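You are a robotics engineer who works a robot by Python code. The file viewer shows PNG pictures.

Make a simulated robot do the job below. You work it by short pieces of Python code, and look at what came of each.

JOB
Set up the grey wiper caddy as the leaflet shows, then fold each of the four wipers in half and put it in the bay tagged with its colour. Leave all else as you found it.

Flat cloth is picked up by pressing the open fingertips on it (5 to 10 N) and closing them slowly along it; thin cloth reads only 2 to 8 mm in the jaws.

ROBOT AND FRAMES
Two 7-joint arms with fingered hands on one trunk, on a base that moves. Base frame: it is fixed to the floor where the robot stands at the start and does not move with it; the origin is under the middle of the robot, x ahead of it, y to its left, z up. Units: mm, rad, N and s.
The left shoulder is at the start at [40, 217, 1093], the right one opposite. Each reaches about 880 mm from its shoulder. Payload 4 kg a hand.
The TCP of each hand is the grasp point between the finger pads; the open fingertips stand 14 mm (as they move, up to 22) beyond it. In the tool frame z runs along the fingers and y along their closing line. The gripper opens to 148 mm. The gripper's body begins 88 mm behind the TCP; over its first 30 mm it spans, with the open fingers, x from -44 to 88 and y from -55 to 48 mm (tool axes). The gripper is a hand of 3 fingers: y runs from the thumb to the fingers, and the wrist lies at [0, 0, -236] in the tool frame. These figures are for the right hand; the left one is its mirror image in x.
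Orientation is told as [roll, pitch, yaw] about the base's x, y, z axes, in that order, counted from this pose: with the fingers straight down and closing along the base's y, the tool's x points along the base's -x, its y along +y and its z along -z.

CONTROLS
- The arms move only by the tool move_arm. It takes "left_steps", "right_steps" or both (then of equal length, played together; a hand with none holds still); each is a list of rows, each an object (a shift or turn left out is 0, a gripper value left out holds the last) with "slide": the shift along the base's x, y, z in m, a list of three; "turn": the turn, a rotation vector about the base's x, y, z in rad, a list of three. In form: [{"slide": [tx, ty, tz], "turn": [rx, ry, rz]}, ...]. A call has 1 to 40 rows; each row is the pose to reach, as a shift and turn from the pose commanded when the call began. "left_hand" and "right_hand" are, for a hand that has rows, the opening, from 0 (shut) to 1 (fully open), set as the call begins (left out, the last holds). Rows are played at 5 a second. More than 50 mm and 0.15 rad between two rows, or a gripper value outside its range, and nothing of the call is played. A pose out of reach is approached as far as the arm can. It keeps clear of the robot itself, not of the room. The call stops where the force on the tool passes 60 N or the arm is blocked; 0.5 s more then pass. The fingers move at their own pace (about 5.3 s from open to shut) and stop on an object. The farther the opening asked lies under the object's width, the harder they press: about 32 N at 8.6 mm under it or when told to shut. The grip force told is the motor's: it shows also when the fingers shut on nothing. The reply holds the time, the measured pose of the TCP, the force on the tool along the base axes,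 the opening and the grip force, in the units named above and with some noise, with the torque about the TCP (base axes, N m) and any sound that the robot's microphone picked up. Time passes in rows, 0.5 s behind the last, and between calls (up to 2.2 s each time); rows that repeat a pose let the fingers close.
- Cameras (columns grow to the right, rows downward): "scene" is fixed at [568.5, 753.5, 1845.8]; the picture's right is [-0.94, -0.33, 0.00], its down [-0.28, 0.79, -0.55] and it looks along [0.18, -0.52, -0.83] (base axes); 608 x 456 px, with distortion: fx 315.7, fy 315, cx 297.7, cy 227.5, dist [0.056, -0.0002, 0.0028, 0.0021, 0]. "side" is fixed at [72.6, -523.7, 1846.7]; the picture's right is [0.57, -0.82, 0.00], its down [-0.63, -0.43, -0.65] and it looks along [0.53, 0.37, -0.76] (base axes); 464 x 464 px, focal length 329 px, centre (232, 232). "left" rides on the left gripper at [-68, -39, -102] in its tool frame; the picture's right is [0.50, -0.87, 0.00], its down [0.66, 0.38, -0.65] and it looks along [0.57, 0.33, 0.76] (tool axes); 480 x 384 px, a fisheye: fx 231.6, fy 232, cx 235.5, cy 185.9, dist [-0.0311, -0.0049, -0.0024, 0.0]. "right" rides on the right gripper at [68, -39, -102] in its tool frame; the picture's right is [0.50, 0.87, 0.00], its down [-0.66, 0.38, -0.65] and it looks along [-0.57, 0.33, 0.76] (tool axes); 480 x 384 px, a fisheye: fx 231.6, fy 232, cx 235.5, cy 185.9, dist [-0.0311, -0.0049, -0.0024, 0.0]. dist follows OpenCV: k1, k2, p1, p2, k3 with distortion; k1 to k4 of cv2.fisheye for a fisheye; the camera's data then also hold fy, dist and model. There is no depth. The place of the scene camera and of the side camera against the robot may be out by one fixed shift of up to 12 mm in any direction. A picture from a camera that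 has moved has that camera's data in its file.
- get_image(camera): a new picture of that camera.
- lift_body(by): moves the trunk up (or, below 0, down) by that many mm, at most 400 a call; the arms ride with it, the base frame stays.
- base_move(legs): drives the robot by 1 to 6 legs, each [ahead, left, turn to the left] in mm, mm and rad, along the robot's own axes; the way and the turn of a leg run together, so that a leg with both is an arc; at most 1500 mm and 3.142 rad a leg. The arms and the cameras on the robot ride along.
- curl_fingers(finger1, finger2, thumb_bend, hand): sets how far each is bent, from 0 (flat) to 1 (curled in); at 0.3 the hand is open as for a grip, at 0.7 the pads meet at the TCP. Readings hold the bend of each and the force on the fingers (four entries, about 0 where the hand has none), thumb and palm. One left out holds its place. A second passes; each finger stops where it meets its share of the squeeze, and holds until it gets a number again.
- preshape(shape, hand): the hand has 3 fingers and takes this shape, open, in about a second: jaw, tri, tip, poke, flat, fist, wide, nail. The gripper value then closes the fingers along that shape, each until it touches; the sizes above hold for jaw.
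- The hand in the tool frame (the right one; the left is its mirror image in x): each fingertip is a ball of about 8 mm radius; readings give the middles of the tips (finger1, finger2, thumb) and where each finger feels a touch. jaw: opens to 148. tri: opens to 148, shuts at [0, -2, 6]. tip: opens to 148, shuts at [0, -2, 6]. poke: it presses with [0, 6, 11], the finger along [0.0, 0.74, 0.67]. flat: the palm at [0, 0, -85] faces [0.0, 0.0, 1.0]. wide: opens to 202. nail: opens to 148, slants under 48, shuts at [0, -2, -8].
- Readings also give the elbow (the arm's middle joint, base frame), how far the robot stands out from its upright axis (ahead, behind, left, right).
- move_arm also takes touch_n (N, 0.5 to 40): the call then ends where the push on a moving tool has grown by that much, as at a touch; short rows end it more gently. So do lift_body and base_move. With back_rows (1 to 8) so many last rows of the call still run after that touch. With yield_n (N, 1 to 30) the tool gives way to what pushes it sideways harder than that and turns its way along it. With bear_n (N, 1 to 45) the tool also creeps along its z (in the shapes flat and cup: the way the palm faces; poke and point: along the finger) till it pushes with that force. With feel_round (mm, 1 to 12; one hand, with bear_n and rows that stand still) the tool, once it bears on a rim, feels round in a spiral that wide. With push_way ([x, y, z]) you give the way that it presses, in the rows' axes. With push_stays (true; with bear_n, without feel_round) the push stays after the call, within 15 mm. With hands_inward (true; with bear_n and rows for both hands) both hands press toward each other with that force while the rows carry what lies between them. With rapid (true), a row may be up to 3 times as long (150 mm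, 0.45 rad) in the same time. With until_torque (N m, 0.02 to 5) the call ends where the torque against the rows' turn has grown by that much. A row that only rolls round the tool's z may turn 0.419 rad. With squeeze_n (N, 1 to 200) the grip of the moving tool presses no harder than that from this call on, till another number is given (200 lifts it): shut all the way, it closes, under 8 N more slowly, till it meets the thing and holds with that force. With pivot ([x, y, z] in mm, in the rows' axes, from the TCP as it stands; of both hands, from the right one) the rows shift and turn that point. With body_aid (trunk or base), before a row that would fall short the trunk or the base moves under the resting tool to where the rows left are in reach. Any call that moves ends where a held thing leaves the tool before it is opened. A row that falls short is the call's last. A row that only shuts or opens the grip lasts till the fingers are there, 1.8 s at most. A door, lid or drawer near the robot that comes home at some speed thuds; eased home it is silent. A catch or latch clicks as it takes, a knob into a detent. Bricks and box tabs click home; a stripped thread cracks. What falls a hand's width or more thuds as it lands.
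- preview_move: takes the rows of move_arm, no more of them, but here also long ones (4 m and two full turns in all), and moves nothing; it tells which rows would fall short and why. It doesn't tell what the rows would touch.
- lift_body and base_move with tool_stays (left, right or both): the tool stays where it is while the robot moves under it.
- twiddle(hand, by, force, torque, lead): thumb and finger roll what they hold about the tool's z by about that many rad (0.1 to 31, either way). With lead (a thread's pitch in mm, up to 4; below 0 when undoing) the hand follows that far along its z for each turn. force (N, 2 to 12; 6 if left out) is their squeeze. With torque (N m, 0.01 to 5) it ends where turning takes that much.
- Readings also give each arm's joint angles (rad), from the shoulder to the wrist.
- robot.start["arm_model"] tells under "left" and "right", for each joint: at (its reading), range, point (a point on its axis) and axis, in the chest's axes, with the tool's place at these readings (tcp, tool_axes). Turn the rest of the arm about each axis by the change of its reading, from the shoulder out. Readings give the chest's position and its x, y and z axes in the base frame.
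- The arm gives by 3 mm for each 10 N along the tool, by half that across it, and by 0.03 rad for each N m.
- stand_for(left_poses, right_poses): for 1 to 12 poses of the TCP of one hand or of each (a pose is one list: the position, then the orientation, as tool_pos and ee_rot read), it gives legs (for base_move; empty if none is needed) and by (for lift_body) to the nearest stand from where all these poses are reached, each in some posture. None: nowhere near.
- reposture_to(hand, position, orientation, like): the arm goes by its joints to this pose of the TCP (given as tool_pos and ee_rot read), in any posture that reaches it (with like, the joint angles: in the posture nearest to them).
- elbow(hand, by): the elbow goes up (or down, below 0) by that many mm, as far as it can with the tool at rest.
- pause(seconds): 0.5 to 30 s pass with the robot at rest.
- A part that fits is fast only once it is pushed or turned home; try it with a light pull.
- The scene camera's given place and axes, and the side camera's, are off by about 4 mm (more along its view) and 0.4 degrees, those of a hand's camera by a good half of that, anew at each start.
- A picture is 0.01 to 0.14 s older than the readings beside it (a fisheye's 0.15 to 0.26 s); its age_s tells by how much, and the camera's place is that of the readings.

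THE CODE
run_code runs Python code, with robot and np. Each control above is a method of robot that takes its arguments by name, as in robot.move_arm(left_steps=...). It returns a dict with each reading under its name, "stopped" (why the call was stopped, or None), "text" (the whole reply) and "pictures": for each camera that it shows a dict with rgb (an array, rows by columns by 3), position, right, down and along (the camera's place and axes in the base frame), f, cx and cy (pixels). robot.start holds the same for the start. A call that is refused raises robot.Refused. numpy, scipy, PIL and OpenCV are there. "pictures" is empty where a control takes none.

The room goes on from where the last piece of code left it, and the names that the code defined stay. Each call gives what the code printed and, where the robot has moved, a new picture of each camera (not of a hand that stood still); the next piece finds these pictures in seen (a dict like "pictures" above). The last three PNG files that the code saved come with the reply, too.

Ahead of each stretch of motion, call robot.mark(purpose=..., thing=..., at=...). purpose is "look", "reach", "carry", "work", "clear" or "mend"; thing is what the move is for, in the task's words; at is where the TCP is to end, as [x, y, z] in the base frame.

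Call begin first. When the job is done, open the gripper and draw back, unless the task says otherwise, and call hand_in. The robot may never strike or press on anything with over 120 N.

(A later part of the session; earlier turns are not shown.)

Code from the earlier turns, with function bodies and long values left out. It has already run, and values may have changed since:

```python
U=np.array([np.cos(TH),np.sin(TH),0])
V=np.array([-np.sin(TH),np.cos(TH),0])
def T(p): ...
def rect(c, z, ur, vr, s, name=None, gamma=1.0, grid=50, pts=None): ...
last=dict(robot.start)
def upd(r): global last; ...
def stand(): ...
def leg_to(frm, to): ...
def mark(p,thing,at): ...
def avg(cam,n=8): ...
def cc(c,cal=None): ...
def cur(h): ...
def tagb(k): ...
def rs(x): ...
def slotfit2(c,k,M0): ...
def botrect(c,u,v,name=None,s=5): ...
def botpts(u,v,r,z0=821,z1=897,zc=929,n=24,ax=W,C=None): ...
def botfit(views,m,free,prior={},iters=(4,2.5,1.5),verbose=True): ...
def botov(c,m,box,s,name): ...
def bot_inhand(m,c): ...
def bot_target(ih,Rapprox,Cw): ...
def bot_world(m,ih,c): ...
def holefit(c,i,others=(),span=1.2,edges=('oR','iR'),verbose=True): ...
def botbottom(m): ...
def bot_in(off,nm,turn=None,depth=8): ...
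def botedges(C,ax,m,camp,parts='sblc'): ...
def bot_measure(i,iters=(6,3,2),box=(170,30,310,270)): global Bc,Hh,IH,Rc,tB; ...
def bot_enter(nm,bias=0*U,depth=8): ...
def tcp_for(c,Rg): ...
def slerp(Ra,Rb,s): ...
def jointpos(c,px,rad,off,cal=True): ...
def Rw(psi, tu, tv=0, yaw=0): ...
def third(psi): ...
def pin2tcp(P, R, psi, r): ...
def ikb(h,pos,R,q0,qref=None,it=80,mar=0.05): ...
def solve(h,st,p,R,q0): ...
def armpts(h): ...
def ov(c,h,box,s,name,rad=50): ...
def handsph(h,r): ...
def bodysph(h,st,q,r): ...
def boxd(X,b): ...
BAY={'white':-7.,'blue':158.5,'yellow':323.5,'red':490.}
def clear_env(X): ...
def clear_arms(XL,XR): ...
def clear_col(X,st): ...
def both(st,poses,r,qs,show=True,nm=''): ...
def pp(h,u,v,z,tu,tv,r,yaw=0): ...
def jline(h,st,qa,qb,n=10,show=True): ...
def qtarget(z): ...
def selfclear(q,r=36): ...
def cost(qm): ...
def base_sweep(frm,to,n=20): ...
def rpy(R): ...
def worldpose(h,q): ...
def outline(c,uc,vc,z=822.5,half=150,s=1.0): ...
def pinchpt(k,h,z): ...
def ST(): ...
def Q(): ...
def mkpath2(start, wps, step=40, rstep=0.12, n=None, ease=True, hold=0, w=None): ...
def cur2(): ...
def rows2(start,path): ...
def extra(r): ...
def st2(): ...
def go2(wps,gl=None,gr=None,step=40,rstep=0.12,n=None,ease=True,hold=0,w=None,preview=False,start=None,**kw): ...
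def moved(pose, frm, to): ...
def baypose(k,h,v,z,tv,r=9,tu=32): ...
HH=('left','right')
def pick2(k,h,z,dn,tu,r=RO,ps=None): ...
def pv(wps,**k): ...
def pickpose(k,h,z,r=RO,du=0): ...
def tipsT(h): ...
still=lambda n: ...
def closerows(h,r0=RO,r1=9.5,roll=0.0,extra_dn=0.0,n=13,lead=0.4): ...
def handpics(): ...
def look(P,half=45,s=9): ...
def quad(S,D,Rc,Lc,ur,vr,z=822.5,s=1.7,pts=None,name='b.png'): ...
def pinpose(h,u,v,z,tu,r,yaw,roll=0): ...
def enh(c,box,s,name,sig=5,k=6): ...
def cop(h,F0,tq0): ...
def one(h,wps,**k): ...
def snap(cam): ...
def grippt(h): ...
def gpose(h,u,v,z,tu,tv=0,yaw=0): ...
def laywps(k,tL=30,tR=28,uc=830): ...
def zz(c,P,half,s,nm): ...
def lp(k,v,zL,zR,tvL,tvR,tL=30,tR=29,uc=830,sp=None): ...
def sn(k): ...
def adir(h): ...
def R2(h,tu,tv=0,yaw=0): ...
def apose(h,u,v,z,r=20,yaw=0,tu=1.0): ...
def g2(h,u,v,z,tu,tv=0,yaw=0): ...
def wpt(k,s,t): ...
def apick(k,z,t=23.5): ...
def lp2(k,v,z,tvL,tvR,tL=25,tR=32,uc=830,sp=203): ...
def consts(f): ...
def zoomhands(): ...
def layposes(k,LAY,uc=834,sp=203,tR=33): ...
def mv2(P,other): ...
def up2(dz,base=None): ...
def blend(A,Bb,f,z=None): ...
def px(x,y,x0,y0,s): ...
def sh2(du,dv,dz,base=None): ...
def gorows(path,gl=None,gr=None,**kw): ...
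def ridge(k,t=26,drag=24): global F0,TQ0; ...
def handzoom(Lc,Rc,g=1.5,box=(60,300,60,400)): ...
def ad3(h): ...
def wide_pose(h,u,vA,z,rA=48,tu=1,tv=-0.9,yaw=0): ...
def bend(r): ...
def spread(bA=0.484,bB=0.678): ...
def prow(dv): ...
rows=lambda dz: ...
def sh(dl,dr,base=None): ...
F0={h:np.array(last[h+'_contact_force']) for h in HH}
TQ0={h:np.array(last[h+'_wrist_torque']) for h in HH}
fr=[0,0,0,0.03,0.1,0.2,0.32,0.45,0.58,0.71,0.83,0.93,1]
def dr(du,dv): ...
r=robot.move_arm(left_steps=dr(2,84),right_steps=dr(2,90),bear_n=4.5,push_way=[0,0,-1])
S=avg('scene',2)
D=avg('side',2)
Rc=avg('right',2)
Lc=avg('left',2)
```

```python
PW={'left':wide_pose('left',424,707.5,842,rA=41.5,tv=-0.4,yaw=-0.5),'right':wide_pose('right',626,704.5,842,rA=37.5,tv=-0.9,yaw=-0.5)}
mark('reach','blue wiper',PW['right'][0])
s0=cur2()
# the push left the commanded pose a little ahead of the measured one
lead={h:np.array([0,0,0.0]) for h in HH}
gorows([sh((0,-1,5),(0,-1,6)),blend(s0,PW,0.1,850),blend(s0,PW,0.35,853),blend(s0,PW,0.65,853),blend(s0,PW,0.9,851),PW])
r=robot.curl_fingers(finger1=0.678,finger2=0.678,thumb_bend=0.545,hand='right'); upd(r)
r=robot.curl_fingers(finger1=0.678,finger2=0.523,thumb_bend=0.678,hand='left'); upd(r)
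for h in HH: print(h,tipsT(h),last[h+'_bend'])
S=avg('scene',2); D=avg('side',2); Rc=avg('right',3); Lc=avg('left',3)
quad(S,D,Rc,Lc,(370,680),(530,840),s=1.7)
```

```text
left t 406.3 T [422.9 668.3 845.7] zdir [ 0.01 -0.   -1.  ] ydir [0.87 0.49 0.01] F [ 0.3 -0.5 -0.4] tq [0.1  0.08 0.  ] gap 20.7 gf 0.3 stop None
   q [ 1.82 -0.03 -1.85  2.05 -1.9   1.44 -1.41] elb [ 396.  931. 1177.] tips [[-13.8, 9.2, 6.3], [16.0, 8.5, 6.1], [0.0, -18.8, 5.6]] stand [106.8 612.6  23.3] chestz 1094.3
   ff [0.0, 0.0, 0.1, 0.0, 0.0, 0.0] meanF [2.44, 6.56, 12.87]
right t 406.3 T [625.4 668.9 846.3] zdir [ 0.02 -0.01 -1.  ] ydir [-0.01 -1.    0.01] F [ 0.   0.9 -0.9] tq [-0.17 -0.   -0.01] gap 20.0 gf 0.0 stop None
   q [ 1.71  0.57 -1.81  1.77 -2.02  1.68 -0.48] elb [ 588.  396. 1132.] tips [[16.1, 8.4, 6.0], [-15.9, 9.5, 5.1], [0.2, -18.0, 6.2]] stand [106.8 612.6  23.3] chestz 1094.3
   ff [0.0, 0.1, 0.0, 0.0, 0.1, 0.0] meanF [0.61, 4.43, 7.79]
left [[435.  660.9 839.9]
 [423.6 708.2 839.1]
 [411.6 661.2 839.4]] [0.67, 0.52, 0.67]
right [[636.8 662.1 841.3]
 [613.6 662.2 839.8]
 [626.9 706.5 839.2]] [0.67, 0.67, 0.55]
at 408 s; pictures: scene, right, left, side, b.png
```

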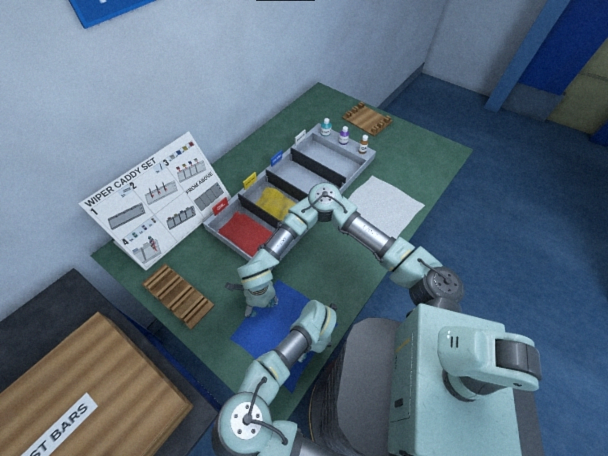

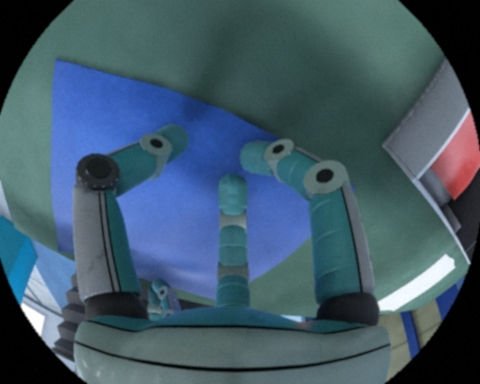

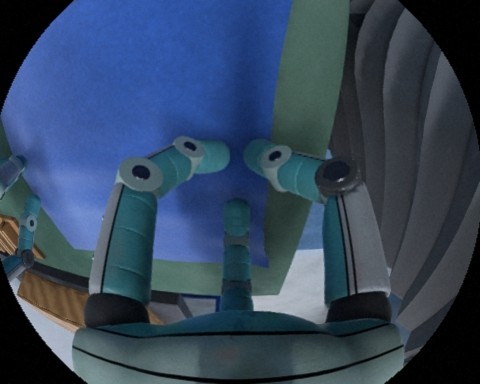

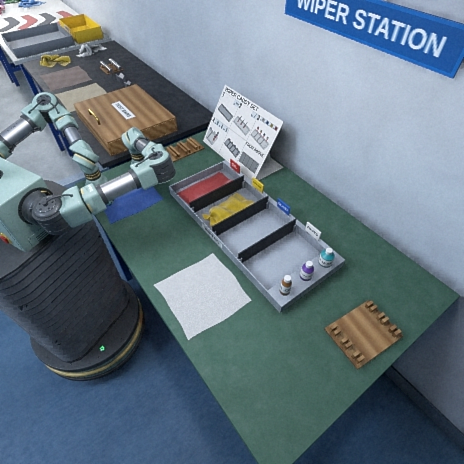

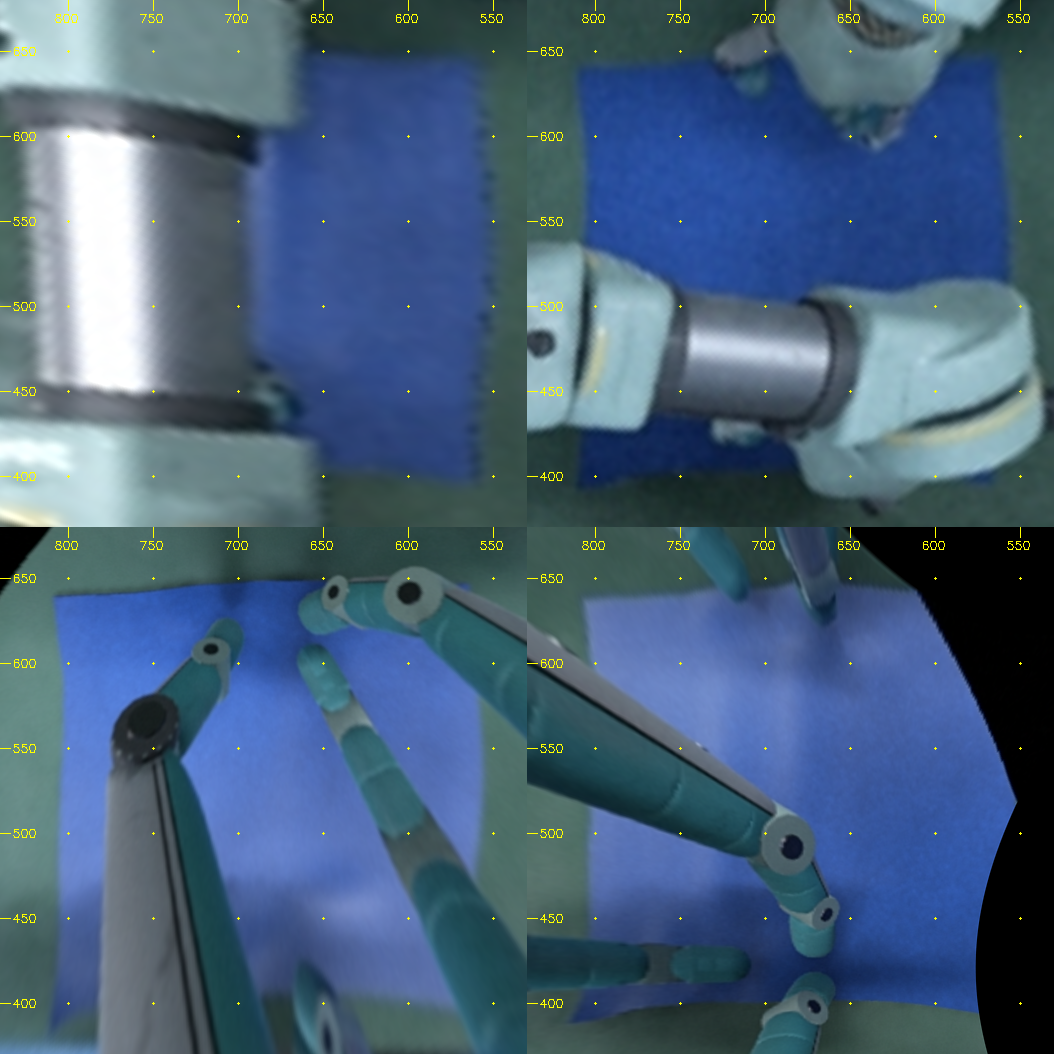

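```python
mark('work','blue wiper (pinch up its middle line)',cur('right')[0]+np.array([0,0,-9]))
F0={h:np.array(last[h+'_contact_force']) for h in HH}; TQ0={h:np.array(last[h+'_wrist_torque']) for h in HH}
r=robot.move_arm(left_steps=prow(0),right_steps=prow(1),bear_n=4.2,push_way=[0,0,-1])
upd(r); extra(r)
for h in HH: print(h,tipsT(h),cop(h,F0[h],TQ0[h]),last[h+'_bend'])
fz={h:last[h+'_contact_force'][2]-F0[h][2] for h in HH}
if all(2.5<fz[h]<8 for h in HH):
    r=robot.curl_fingers(thumb_bend=0.64,hand='right'); upd(r)
    r=robot.curl_fingers(finger2=0.65,hand='left'); upd(r)
    for h in HH: print(h,tipsT(h),cop(h,F0[h],TQ0[h]),last[h+'_bend'])
S=avg('scene',1); D=avg('side',1); Rc=avg('right',2); Lc=avg('left',2)
quad(S,D,Rc,Lc,(370,680),(530,840),s=1.7); handzoom(Lc,Rc,g=1.7,box=(70,300,0,340))
```

```text
left [[434.8 660.4 831.5]
 [423.7 709.4 831.1]
 [411.5 660.7 830.9]] (array([-36.1,  32.5]), np.float64(7.1)) [0.67, 0.52, 0.67]
right [[636.6 662.9 831. ]
 [613.5 663.1 829.5]
 [626.7 707.4 829.2]] (array([-1.9, 38.7]), np.float64(6.7)) [0.67, 0.67, 0.55]
left [[435.2 665.6 833.3]
 [423.1 708.3 830.4]
 [411.8 665.8 832.7]] (array([-3.9, 57.9]), np.float64(13.7)) [0.67, 0.55, 0.67]
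right [[637.  666.5 831.9]
 [613.8 666.7 830.3]
 [625.9 695.8 828.9]] (array([-1.4, 47.4]), np.float64(6.6)) [0.67, 0.67, 0.63]
at 412 s; pictures: scene, right, left, side, b.png, h.png
```

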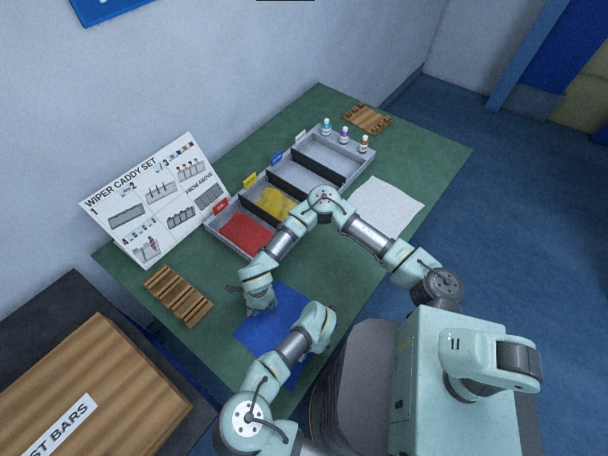

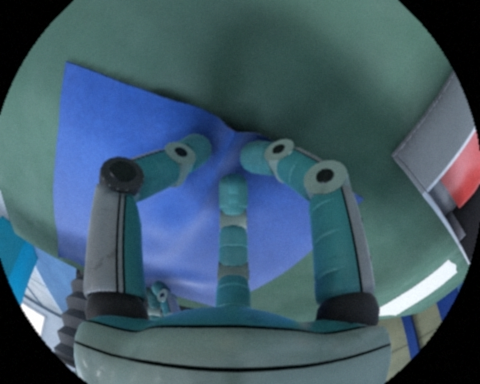

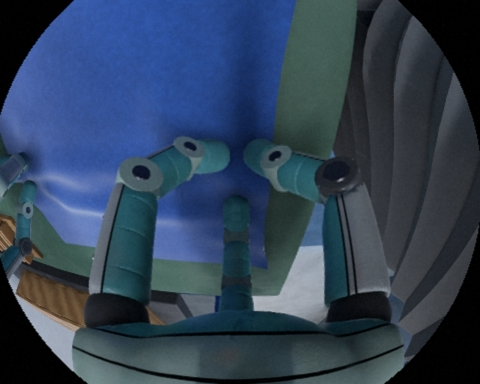

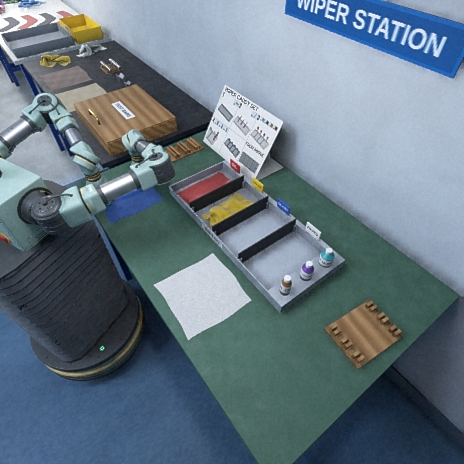

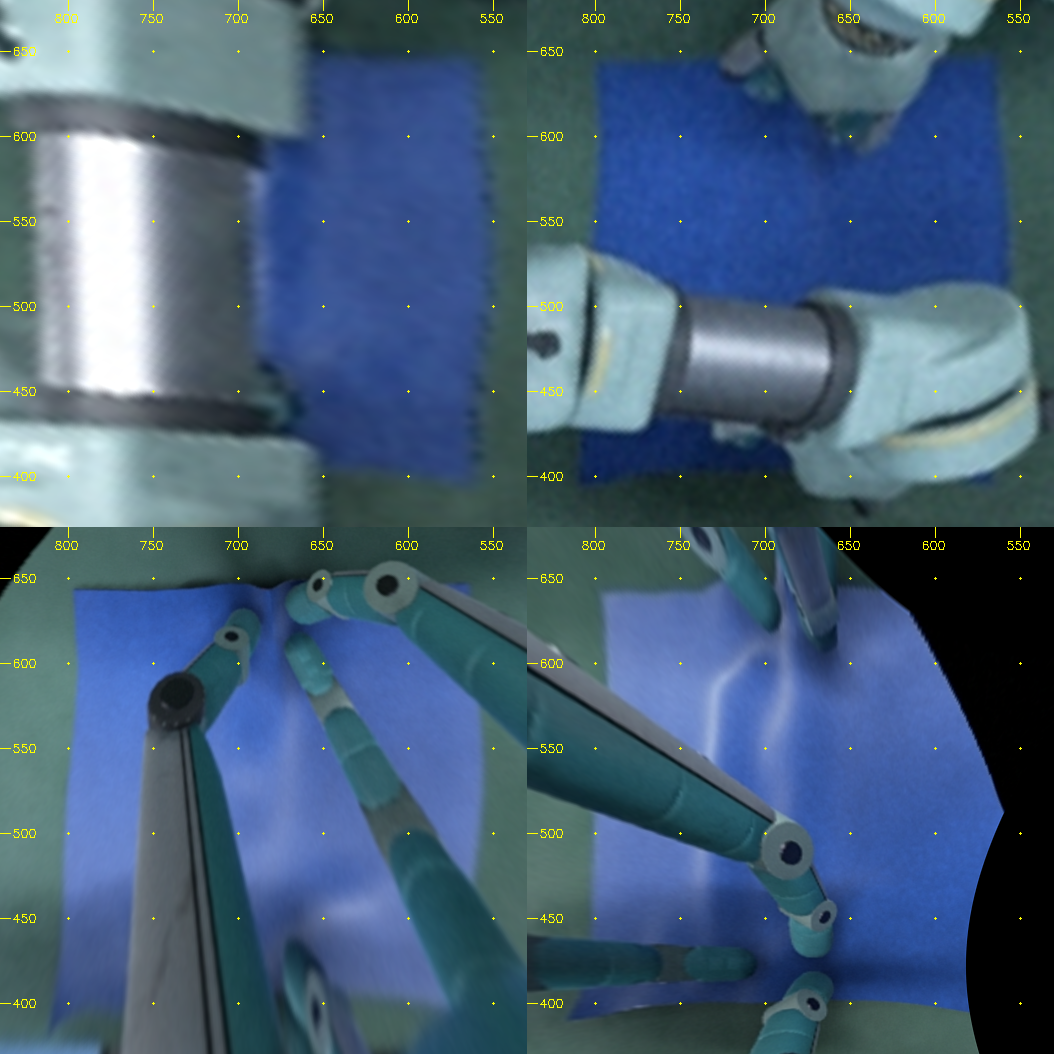

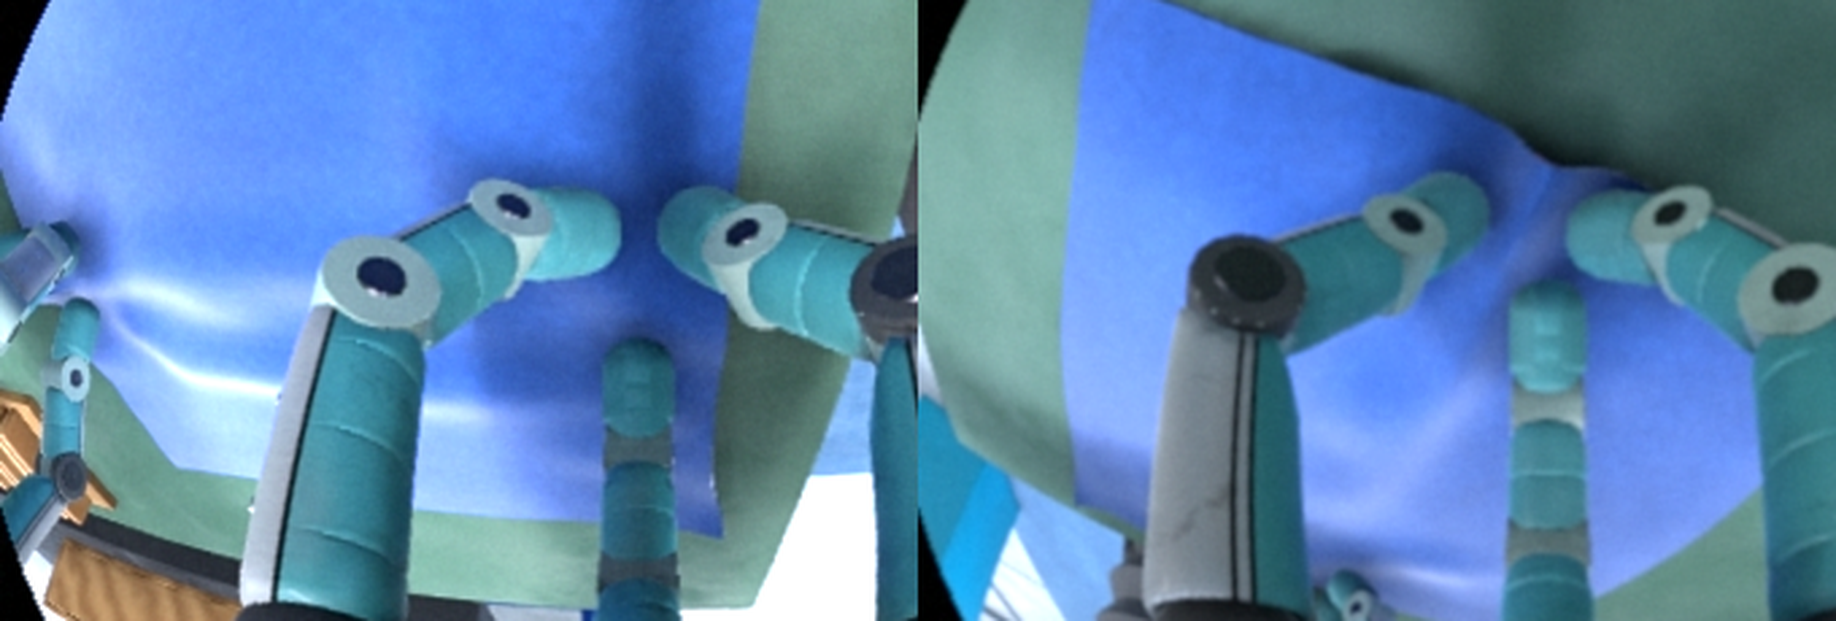

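```python
r=robot.move_arm(left_steps=[{'slide':[0,0,z/1000]} for z in (0.8,1.3,1.7)]); upd(r)
print(tipsT('left'),cop('left',F0['left'],TQ0['left']),last['left_bend'],last['left_fingertips'])
if last['left_bend'][1]<0.61:
    r=robot.curl_fingers(finger2=0.66,hand='left'); upd(r)
for h in HH: print(h,tipsT(h),cop(h,F0[h],TQ0[h]),last[h+'_bend'])
S=avg('scene',1); D=avg('side',1); Rc=avg('right',2); Lc=avg('left',2)
quad(S,D,Rc,Lc,(370,680),(530,840),s=1.7); handzoom(Lc,Rc,g=1.7,box=(70,300,0,340))
```

```text
[[434.8 663.7 832.9]
 [423.  700.3 829.6]
 [411.4 663.9 832.3]] (array([-4.6, 48.1]), np.float64(10.2)) [0.67, 0.58, 0.67] [[-12.1, 7.0, 5.9], [25.5, 14.8, 9.4], [-0.3, -13.2, 6.1]]
left [[434.7 662.5 831.9]
 [424.2 688.3 830.8]
 [411.4 662.8 831.3]] (array([-24.4,  37.1]), np.float64(3.5)) [0.67, 0.64, 0.67]
right [[636.9 665.9 831.9]
 [613.7 666.1 830.3]
 [625.8 695.2 828.9]] (array([-7.8, 52.5]), np.float64(6.5)) [0.67, 0.67, 0.63]
at 414 s; pictures: scene, side, b.png, h.png
```

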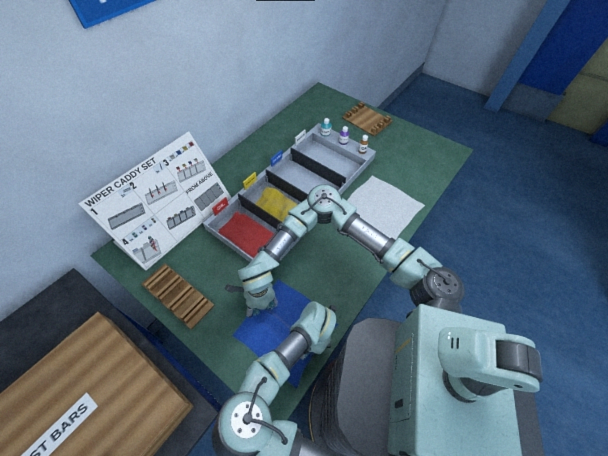

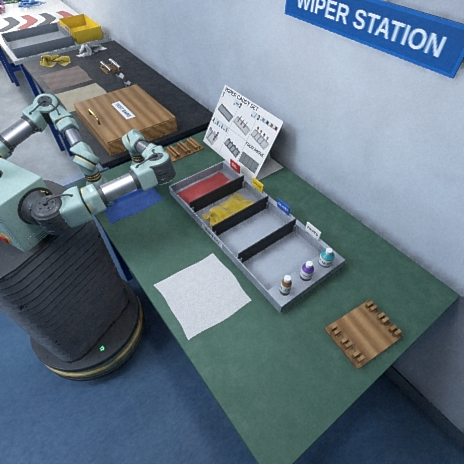

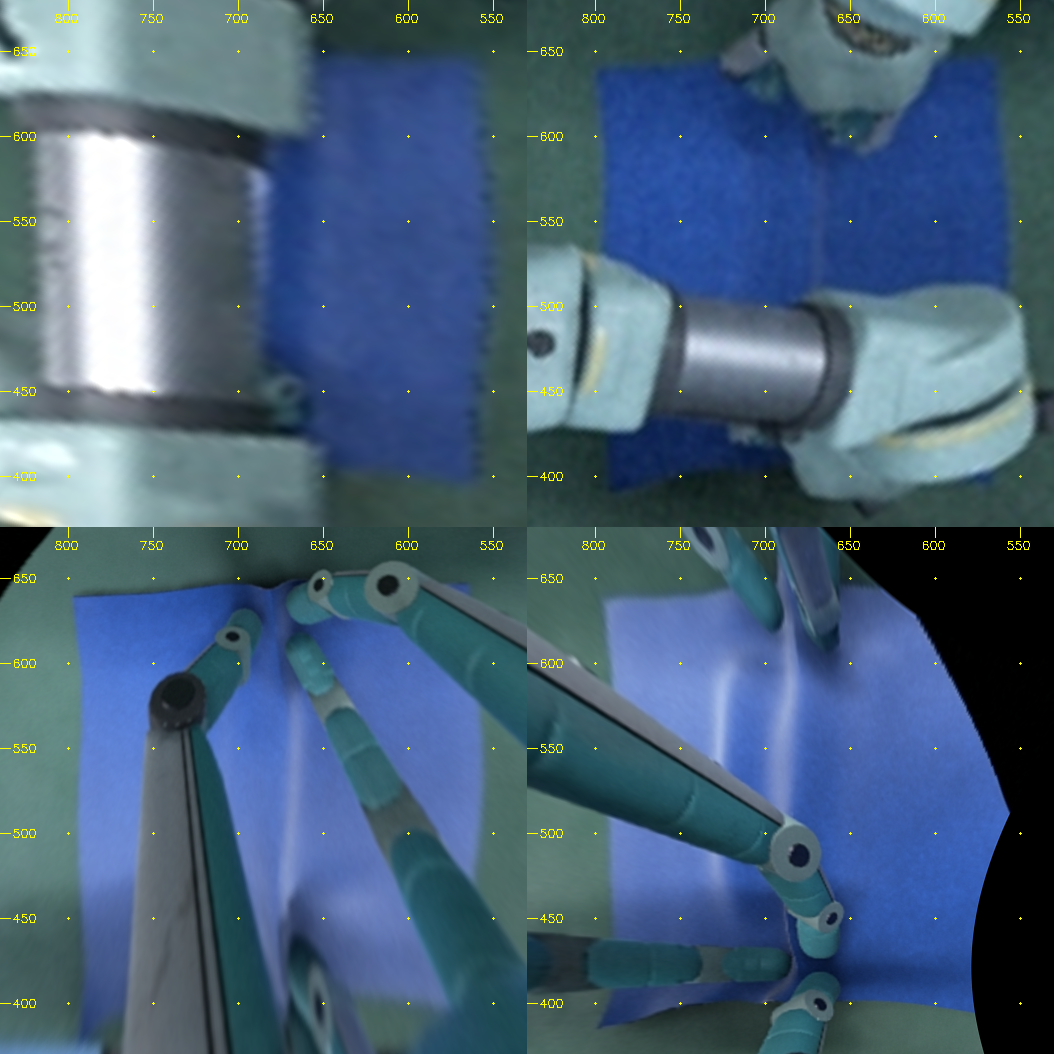

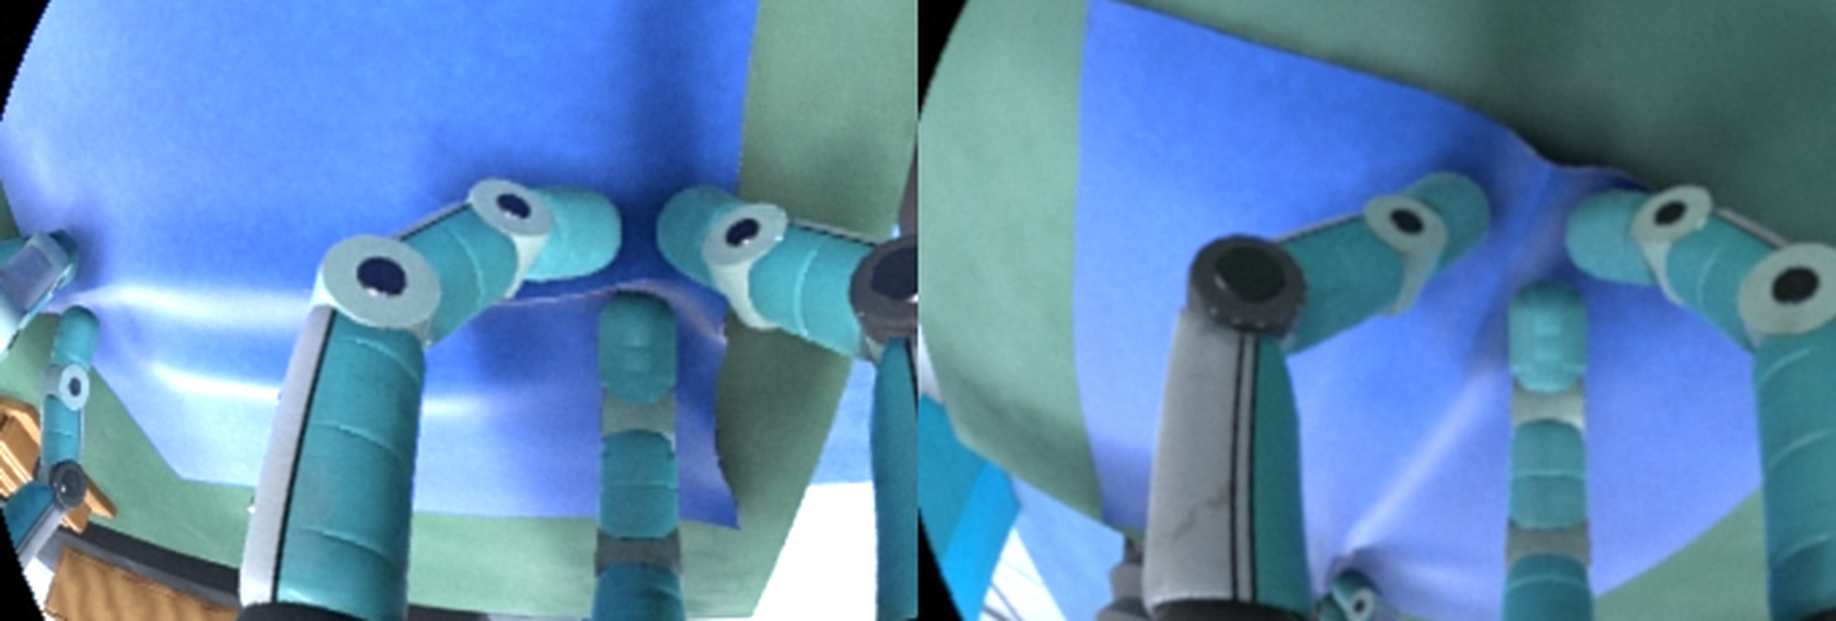

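```python
for h in ('right','left'):
    r=robot.curl_fingers(finger1=0.708,finger2=0.708,thumb_bend=0.722,hand=h); upd(r)
for h in HH: print(h,tipsT(h),cop(h,F0[h],TQ0[h]),last[h+'_bend'],last[h+'_fingertips'])
Rc=snap('right'); Lc=snap('left'); handzoom(Lc,Rc,g=1.7,box=(70,300,0,340))
```

```text
left [[430.4 665.3 831.8]
 [422.1 683.8 831.1]
 [417.1 666.7 833.4]] (array([-17.5,  35.6]), np.float64(5.6)) [0.69, 0.66, 0.71] [[-7.8, 4.8, 6.7], [12.4, 6.7, 7.4], [0.0, -6.1, 4.9]]
right [[634.4 665.9 830.7]
 [615.6 665.3 829.5]
 [625.3 682.8 830.2]] (array([-5.7, 30.3]), np.float64(7.2)) [0.68, 0.68, 0.69] [[9.2, 5.7, 6.3], [-9.6, 6.5, 7.2], [0.0, -11.1, 6.5]]
at 416 s; pictures: scene, right, left, side, h.png
```

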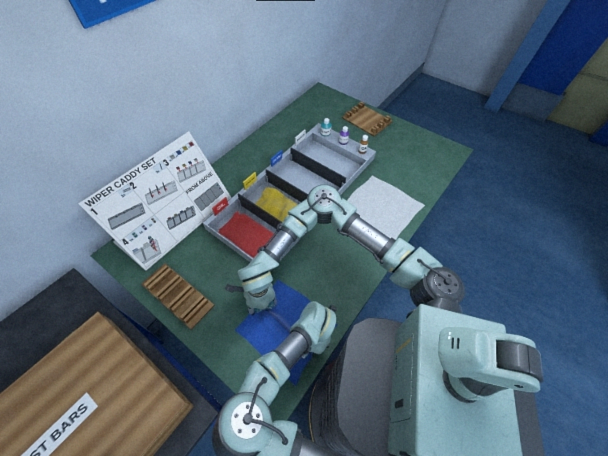

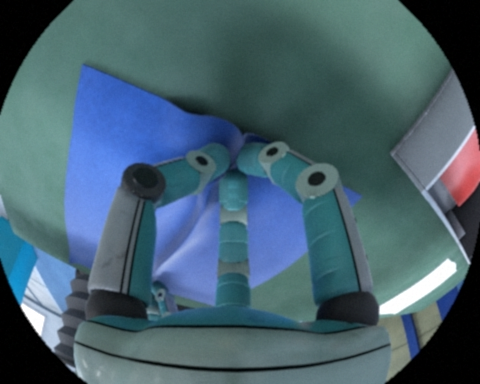

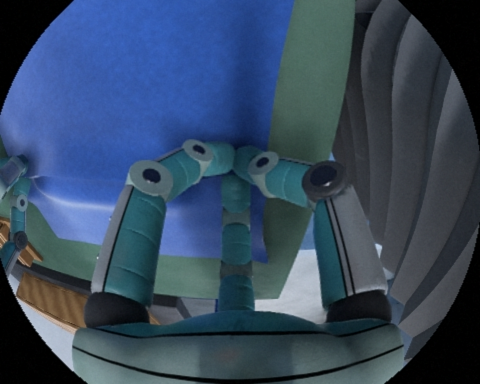

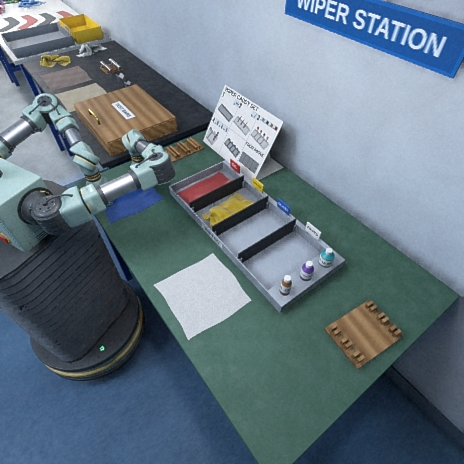

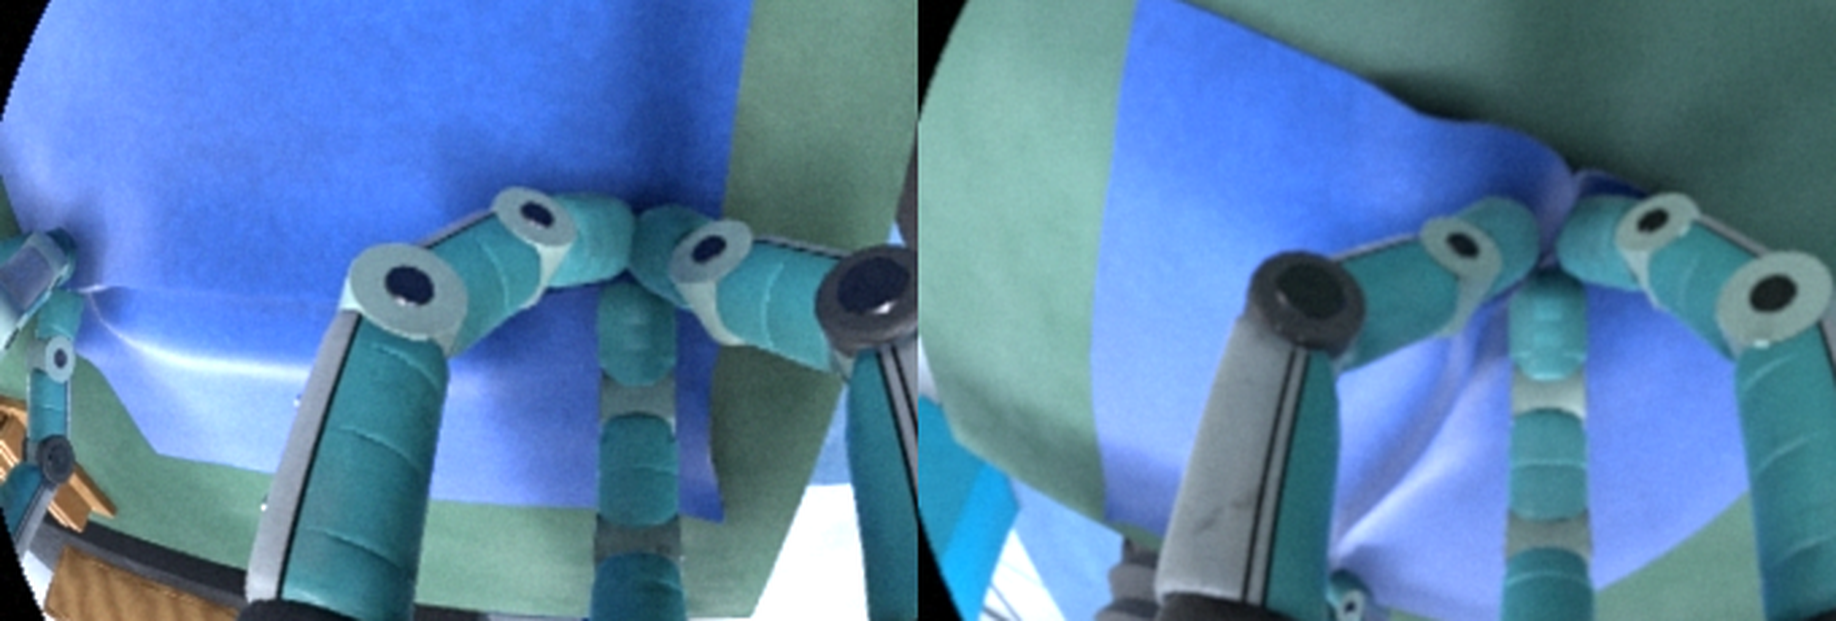

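```python
mark('carry','blue wiper',cur('right')[0]+np.array([0,0,50]))
rows=[{'slide':[0,0,z/1000]} for z in (1.2,2.4,4,7,13,22,33,43,50)]
r=robot.move_arm(left_steps=rows,right_steps=rows); upd(r); extra(r)
for h in HH: print(h,tipsT(h),last[h+'_bend'])
S=snap('scene'); D=snap('side'); Rc=snap('right'); Lc=snap('left')
quad(S,D,Rc,Lc,(370,680),(530,840),s=1.7); handzoom(Lc,Rc,g=1.7,box=(70,330,0,340))
```

```text
left [[431.4 663.5 879.5]
 [424.  681.3 879.6]
 [418.  664.9 881.2]] [0.69, 0.67, 0.71]
right [[635.  663.6 876.6]
 [616.2 662.9 875.3]
 [626.5 678.6 876.6]] [0.68, 0.68, 0.69]
at 418 s; pictures: scene, right, left, side, b.png, h.png
```

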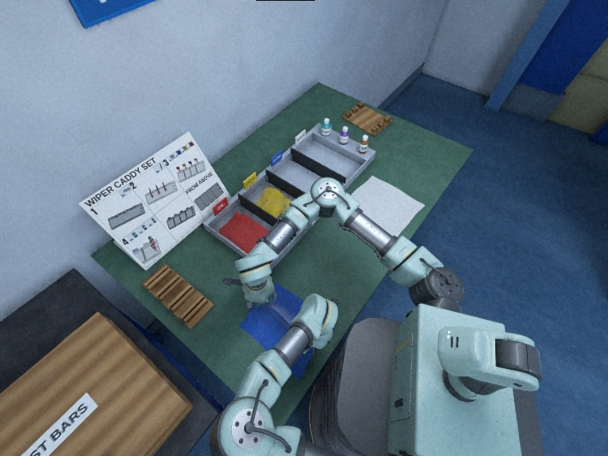

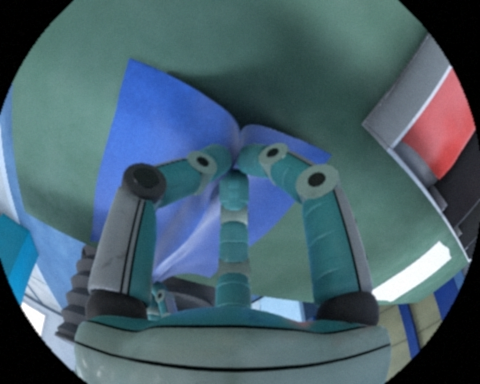

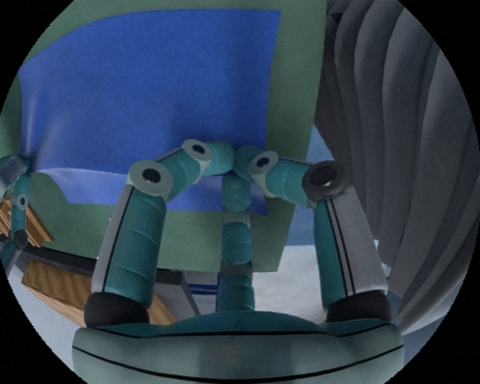

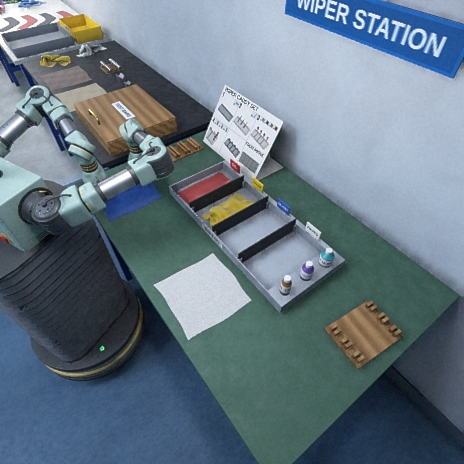

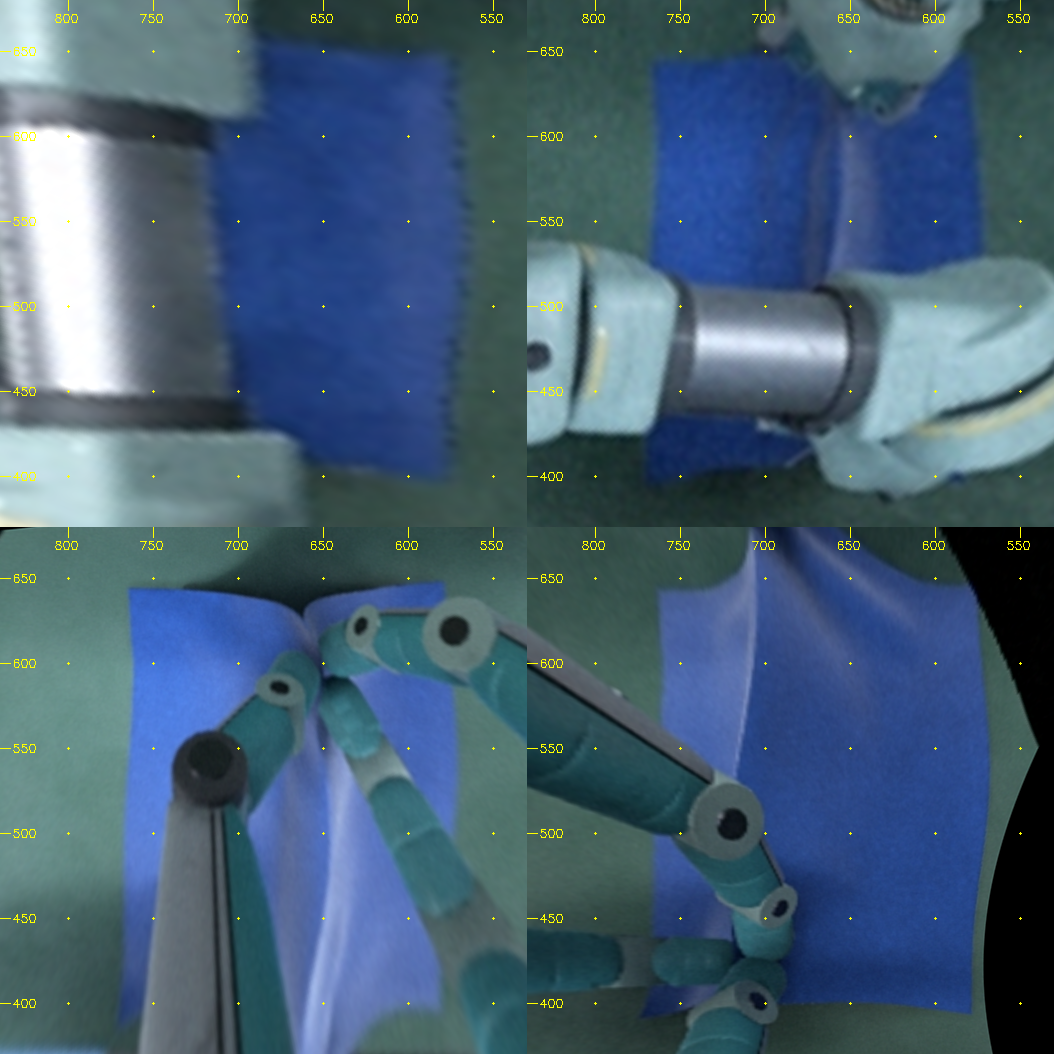

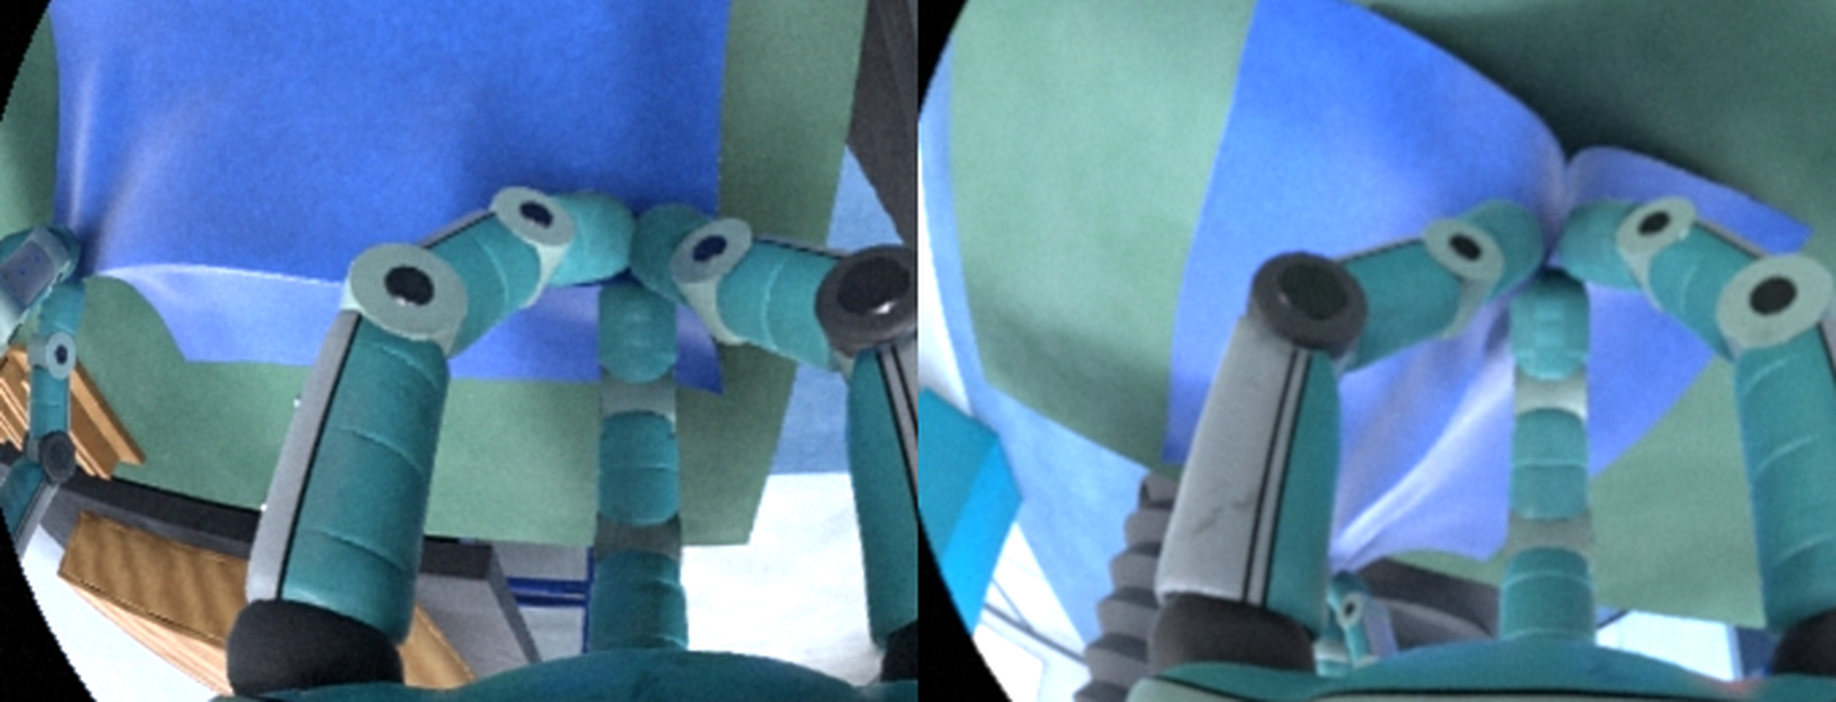

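```python
stL=(103,BAY['blue']-24,23); st4=stL+(1094.,)
LAY=[(112,1034,0,26,27),(113,1010,0,25,27),(102,990,-2,21,26),(80,974,-5,16,25),(40,950,-10,10,24),(0,910,-14,5,23),(-24,882,-15,2,22.5),(-42,863,-16,0,22.5)]
P_=layposes('blue',LAY,sp=202)
q0={h:np.array(last[h+'_joint angles']) for h in HH}
for P,l in zip(P_,LAY): q0=both(st4,P,8,q0,nm=str(l[:2]))
s0=cur2(); PL=[mv2(P,stL) for P in P_]
W1=[up2(65),blend(s0,PL[0],0.12,1005),blend(s0,PL[0],0.42,1040),blend(s0,PL[0],0.75,1043),PL[0]]
for w_ in W1: print([T(w_[h][0]).round(0) for h in HH], np.linalg.norm(w_['left'][0]-w_['right'][0]).round(1))
print(pv(W1+PL[1:])); print(leg_to(stand(),stL))
```

```text
(112, 1034) left e 0 sw 599 [ 1.98 -0.12 -1.81  0.97 -1.78  1.43 -2.34] elb [ 384.  412. 1232.] ('div1', np.float64(131.5)) col 307.5
   (112, 1034) right e 0 sw 639 [ 1.75  0.24 -1.53  0.5  -1.95  1.23 -1.1 ] elb [ 570.   36. 1162.] ('div1', np.float64(125.8)) col 315.1
     arms (np.float64(46.2), 34, 39)
   (113, 1010) left e 0 sw 593 [ 1.95 -0.1  -1.82  1.01 -1.8   1.39 -2.28] elb [ 387.  419. 1221.] ('div1', np.float64(108.0)) col 297.9
   (113, 1010) right e 0 sw 636 [ 1.71  0.25 -1.54  0.54 -1.97  1.2  -1.06] elb [ 573.   32. 1149.] ('div1', np.float64(102.3)) col 308.4
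     arms (np.float64(49.1), 34, 39)
   (102, 990) left e 0 sw 593 [ 1.91 -0.11 -1.81  1.01 -1.8   1.36 -2.26] elb [ 392.  418. 1208.] ('div1', np.float64(86.8)) col 288.6
   (102, 990) right e 0 sw 635 [ 1.7   0.26 -1.58  0.56 -2.    1.22 -1.06] elb [ 574.   30. 1143.] ('div1', np.float64(82.2)) col 305.0
     arms (np.float64(47.8), 34, 39)
   (80, 974) left e 0 sw 596 [ 1.87 -0.14 -1.79  0.99 -1.79  1.34 -2.24] elb [ 398.  410. 1194.] ('div1', np.float64(70.9)) col 279.0
   (80, 974) right e 0 sw 632 [ 1.7   0.29 -1.63  0.61 -2.04  1.25 -1.06] elb [ 577.   20. 1141.] ('div1', np.float64(67.9)) col 305.0
     arms (np.float64(46.2), 34, 39)
   (40, 950) left e 0 sw 600 [ 1.8  -0.19 -1.76  0.96 -1.77  1.29 -2.19] elb [ 406.  395. 1172.] ('div1', np.float64(56.7)) col 262.0
   (40, 950) right e 0 sw 623 [ 1.69  0.37 -1.7   0.73 -2.09  1.28 -1.04] elb [ 581.   -8. 1136.] ('tagblue', np.float64(55.0)) col 306.6
     arms (np.float64(45.4), 34, 39)
   (0, 910) left e 0 sw 605 [ 1.71 -0.25 -1.74  0.91 -1.78  1.22 -2.14] elb [ 413.  375. 1140.] ('div1', np.float64(42.9)) col 236.8
   (0, 910) right e 0 sw 614 [ 1.66  0.44 -1.75  0.83 -2.15  1.26 -1.01] elb [ 585.  -35. 1121.] ('tagblue', np.float64(35.0)) col 303.2
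     arms (np.float64(46.5), 34, 39)
   (-24, 882) left e 0 sw 611 [ 1.66 -0.3  -1.75  0.86 -1.79  1.19 -2.12] elb [ 416.  355. 1120.] ('front', np.float64(20.3)) col 218.6
   (-24, 882) right e 0 sw 610 [ 1.63  0.48 -1.78  0.87 -2.18  1.24 -0.99] elb [ 586.  -48. 1109.] ('div0', np.float64(20.2)) col 300.0
     arms (np.float64(48.3), 34, 39)
   (-42, 863) left e 0 sw 615 [ 1.61 -0.34 -1.76  0.82 -1.8   1.16 -2.1 ] elb [ 417.  341. 1105.] ('front', np.float64(5.5)) col 205.1
   (-42, 863) right e 0 sw 607 [ 1.6   0.5  -1.8   0.89 -2.21  1.22 -0.97] elb [ 586.  -58. 1101.] ('div0', np.float64(2.5)) col 298.3
     arms (np.float64(49.9), 34, 39)
[array([423., 668., 951.]), array([626., 669., 948.])] 202.5
[array([ 460.,  678., 1005.]), array([ 663.,  679., 1005.])] 202.4
[array([ 553.,  702., 1040.]), array([ 756.,  703., 1040.])] 202.0
[array([ 656.,  730., 1043.]), array([ 857.,  729., 1043.])] 201.7
[array([ 733.,  750., 1039.]), array([ 935.,  749., 1038.])] 201.5
(18, ['every row is in reach'])
[-191.55519053263262, -438.09392542045686, -0.005714854408260842]
at 418 s; pictures: scene, side
```

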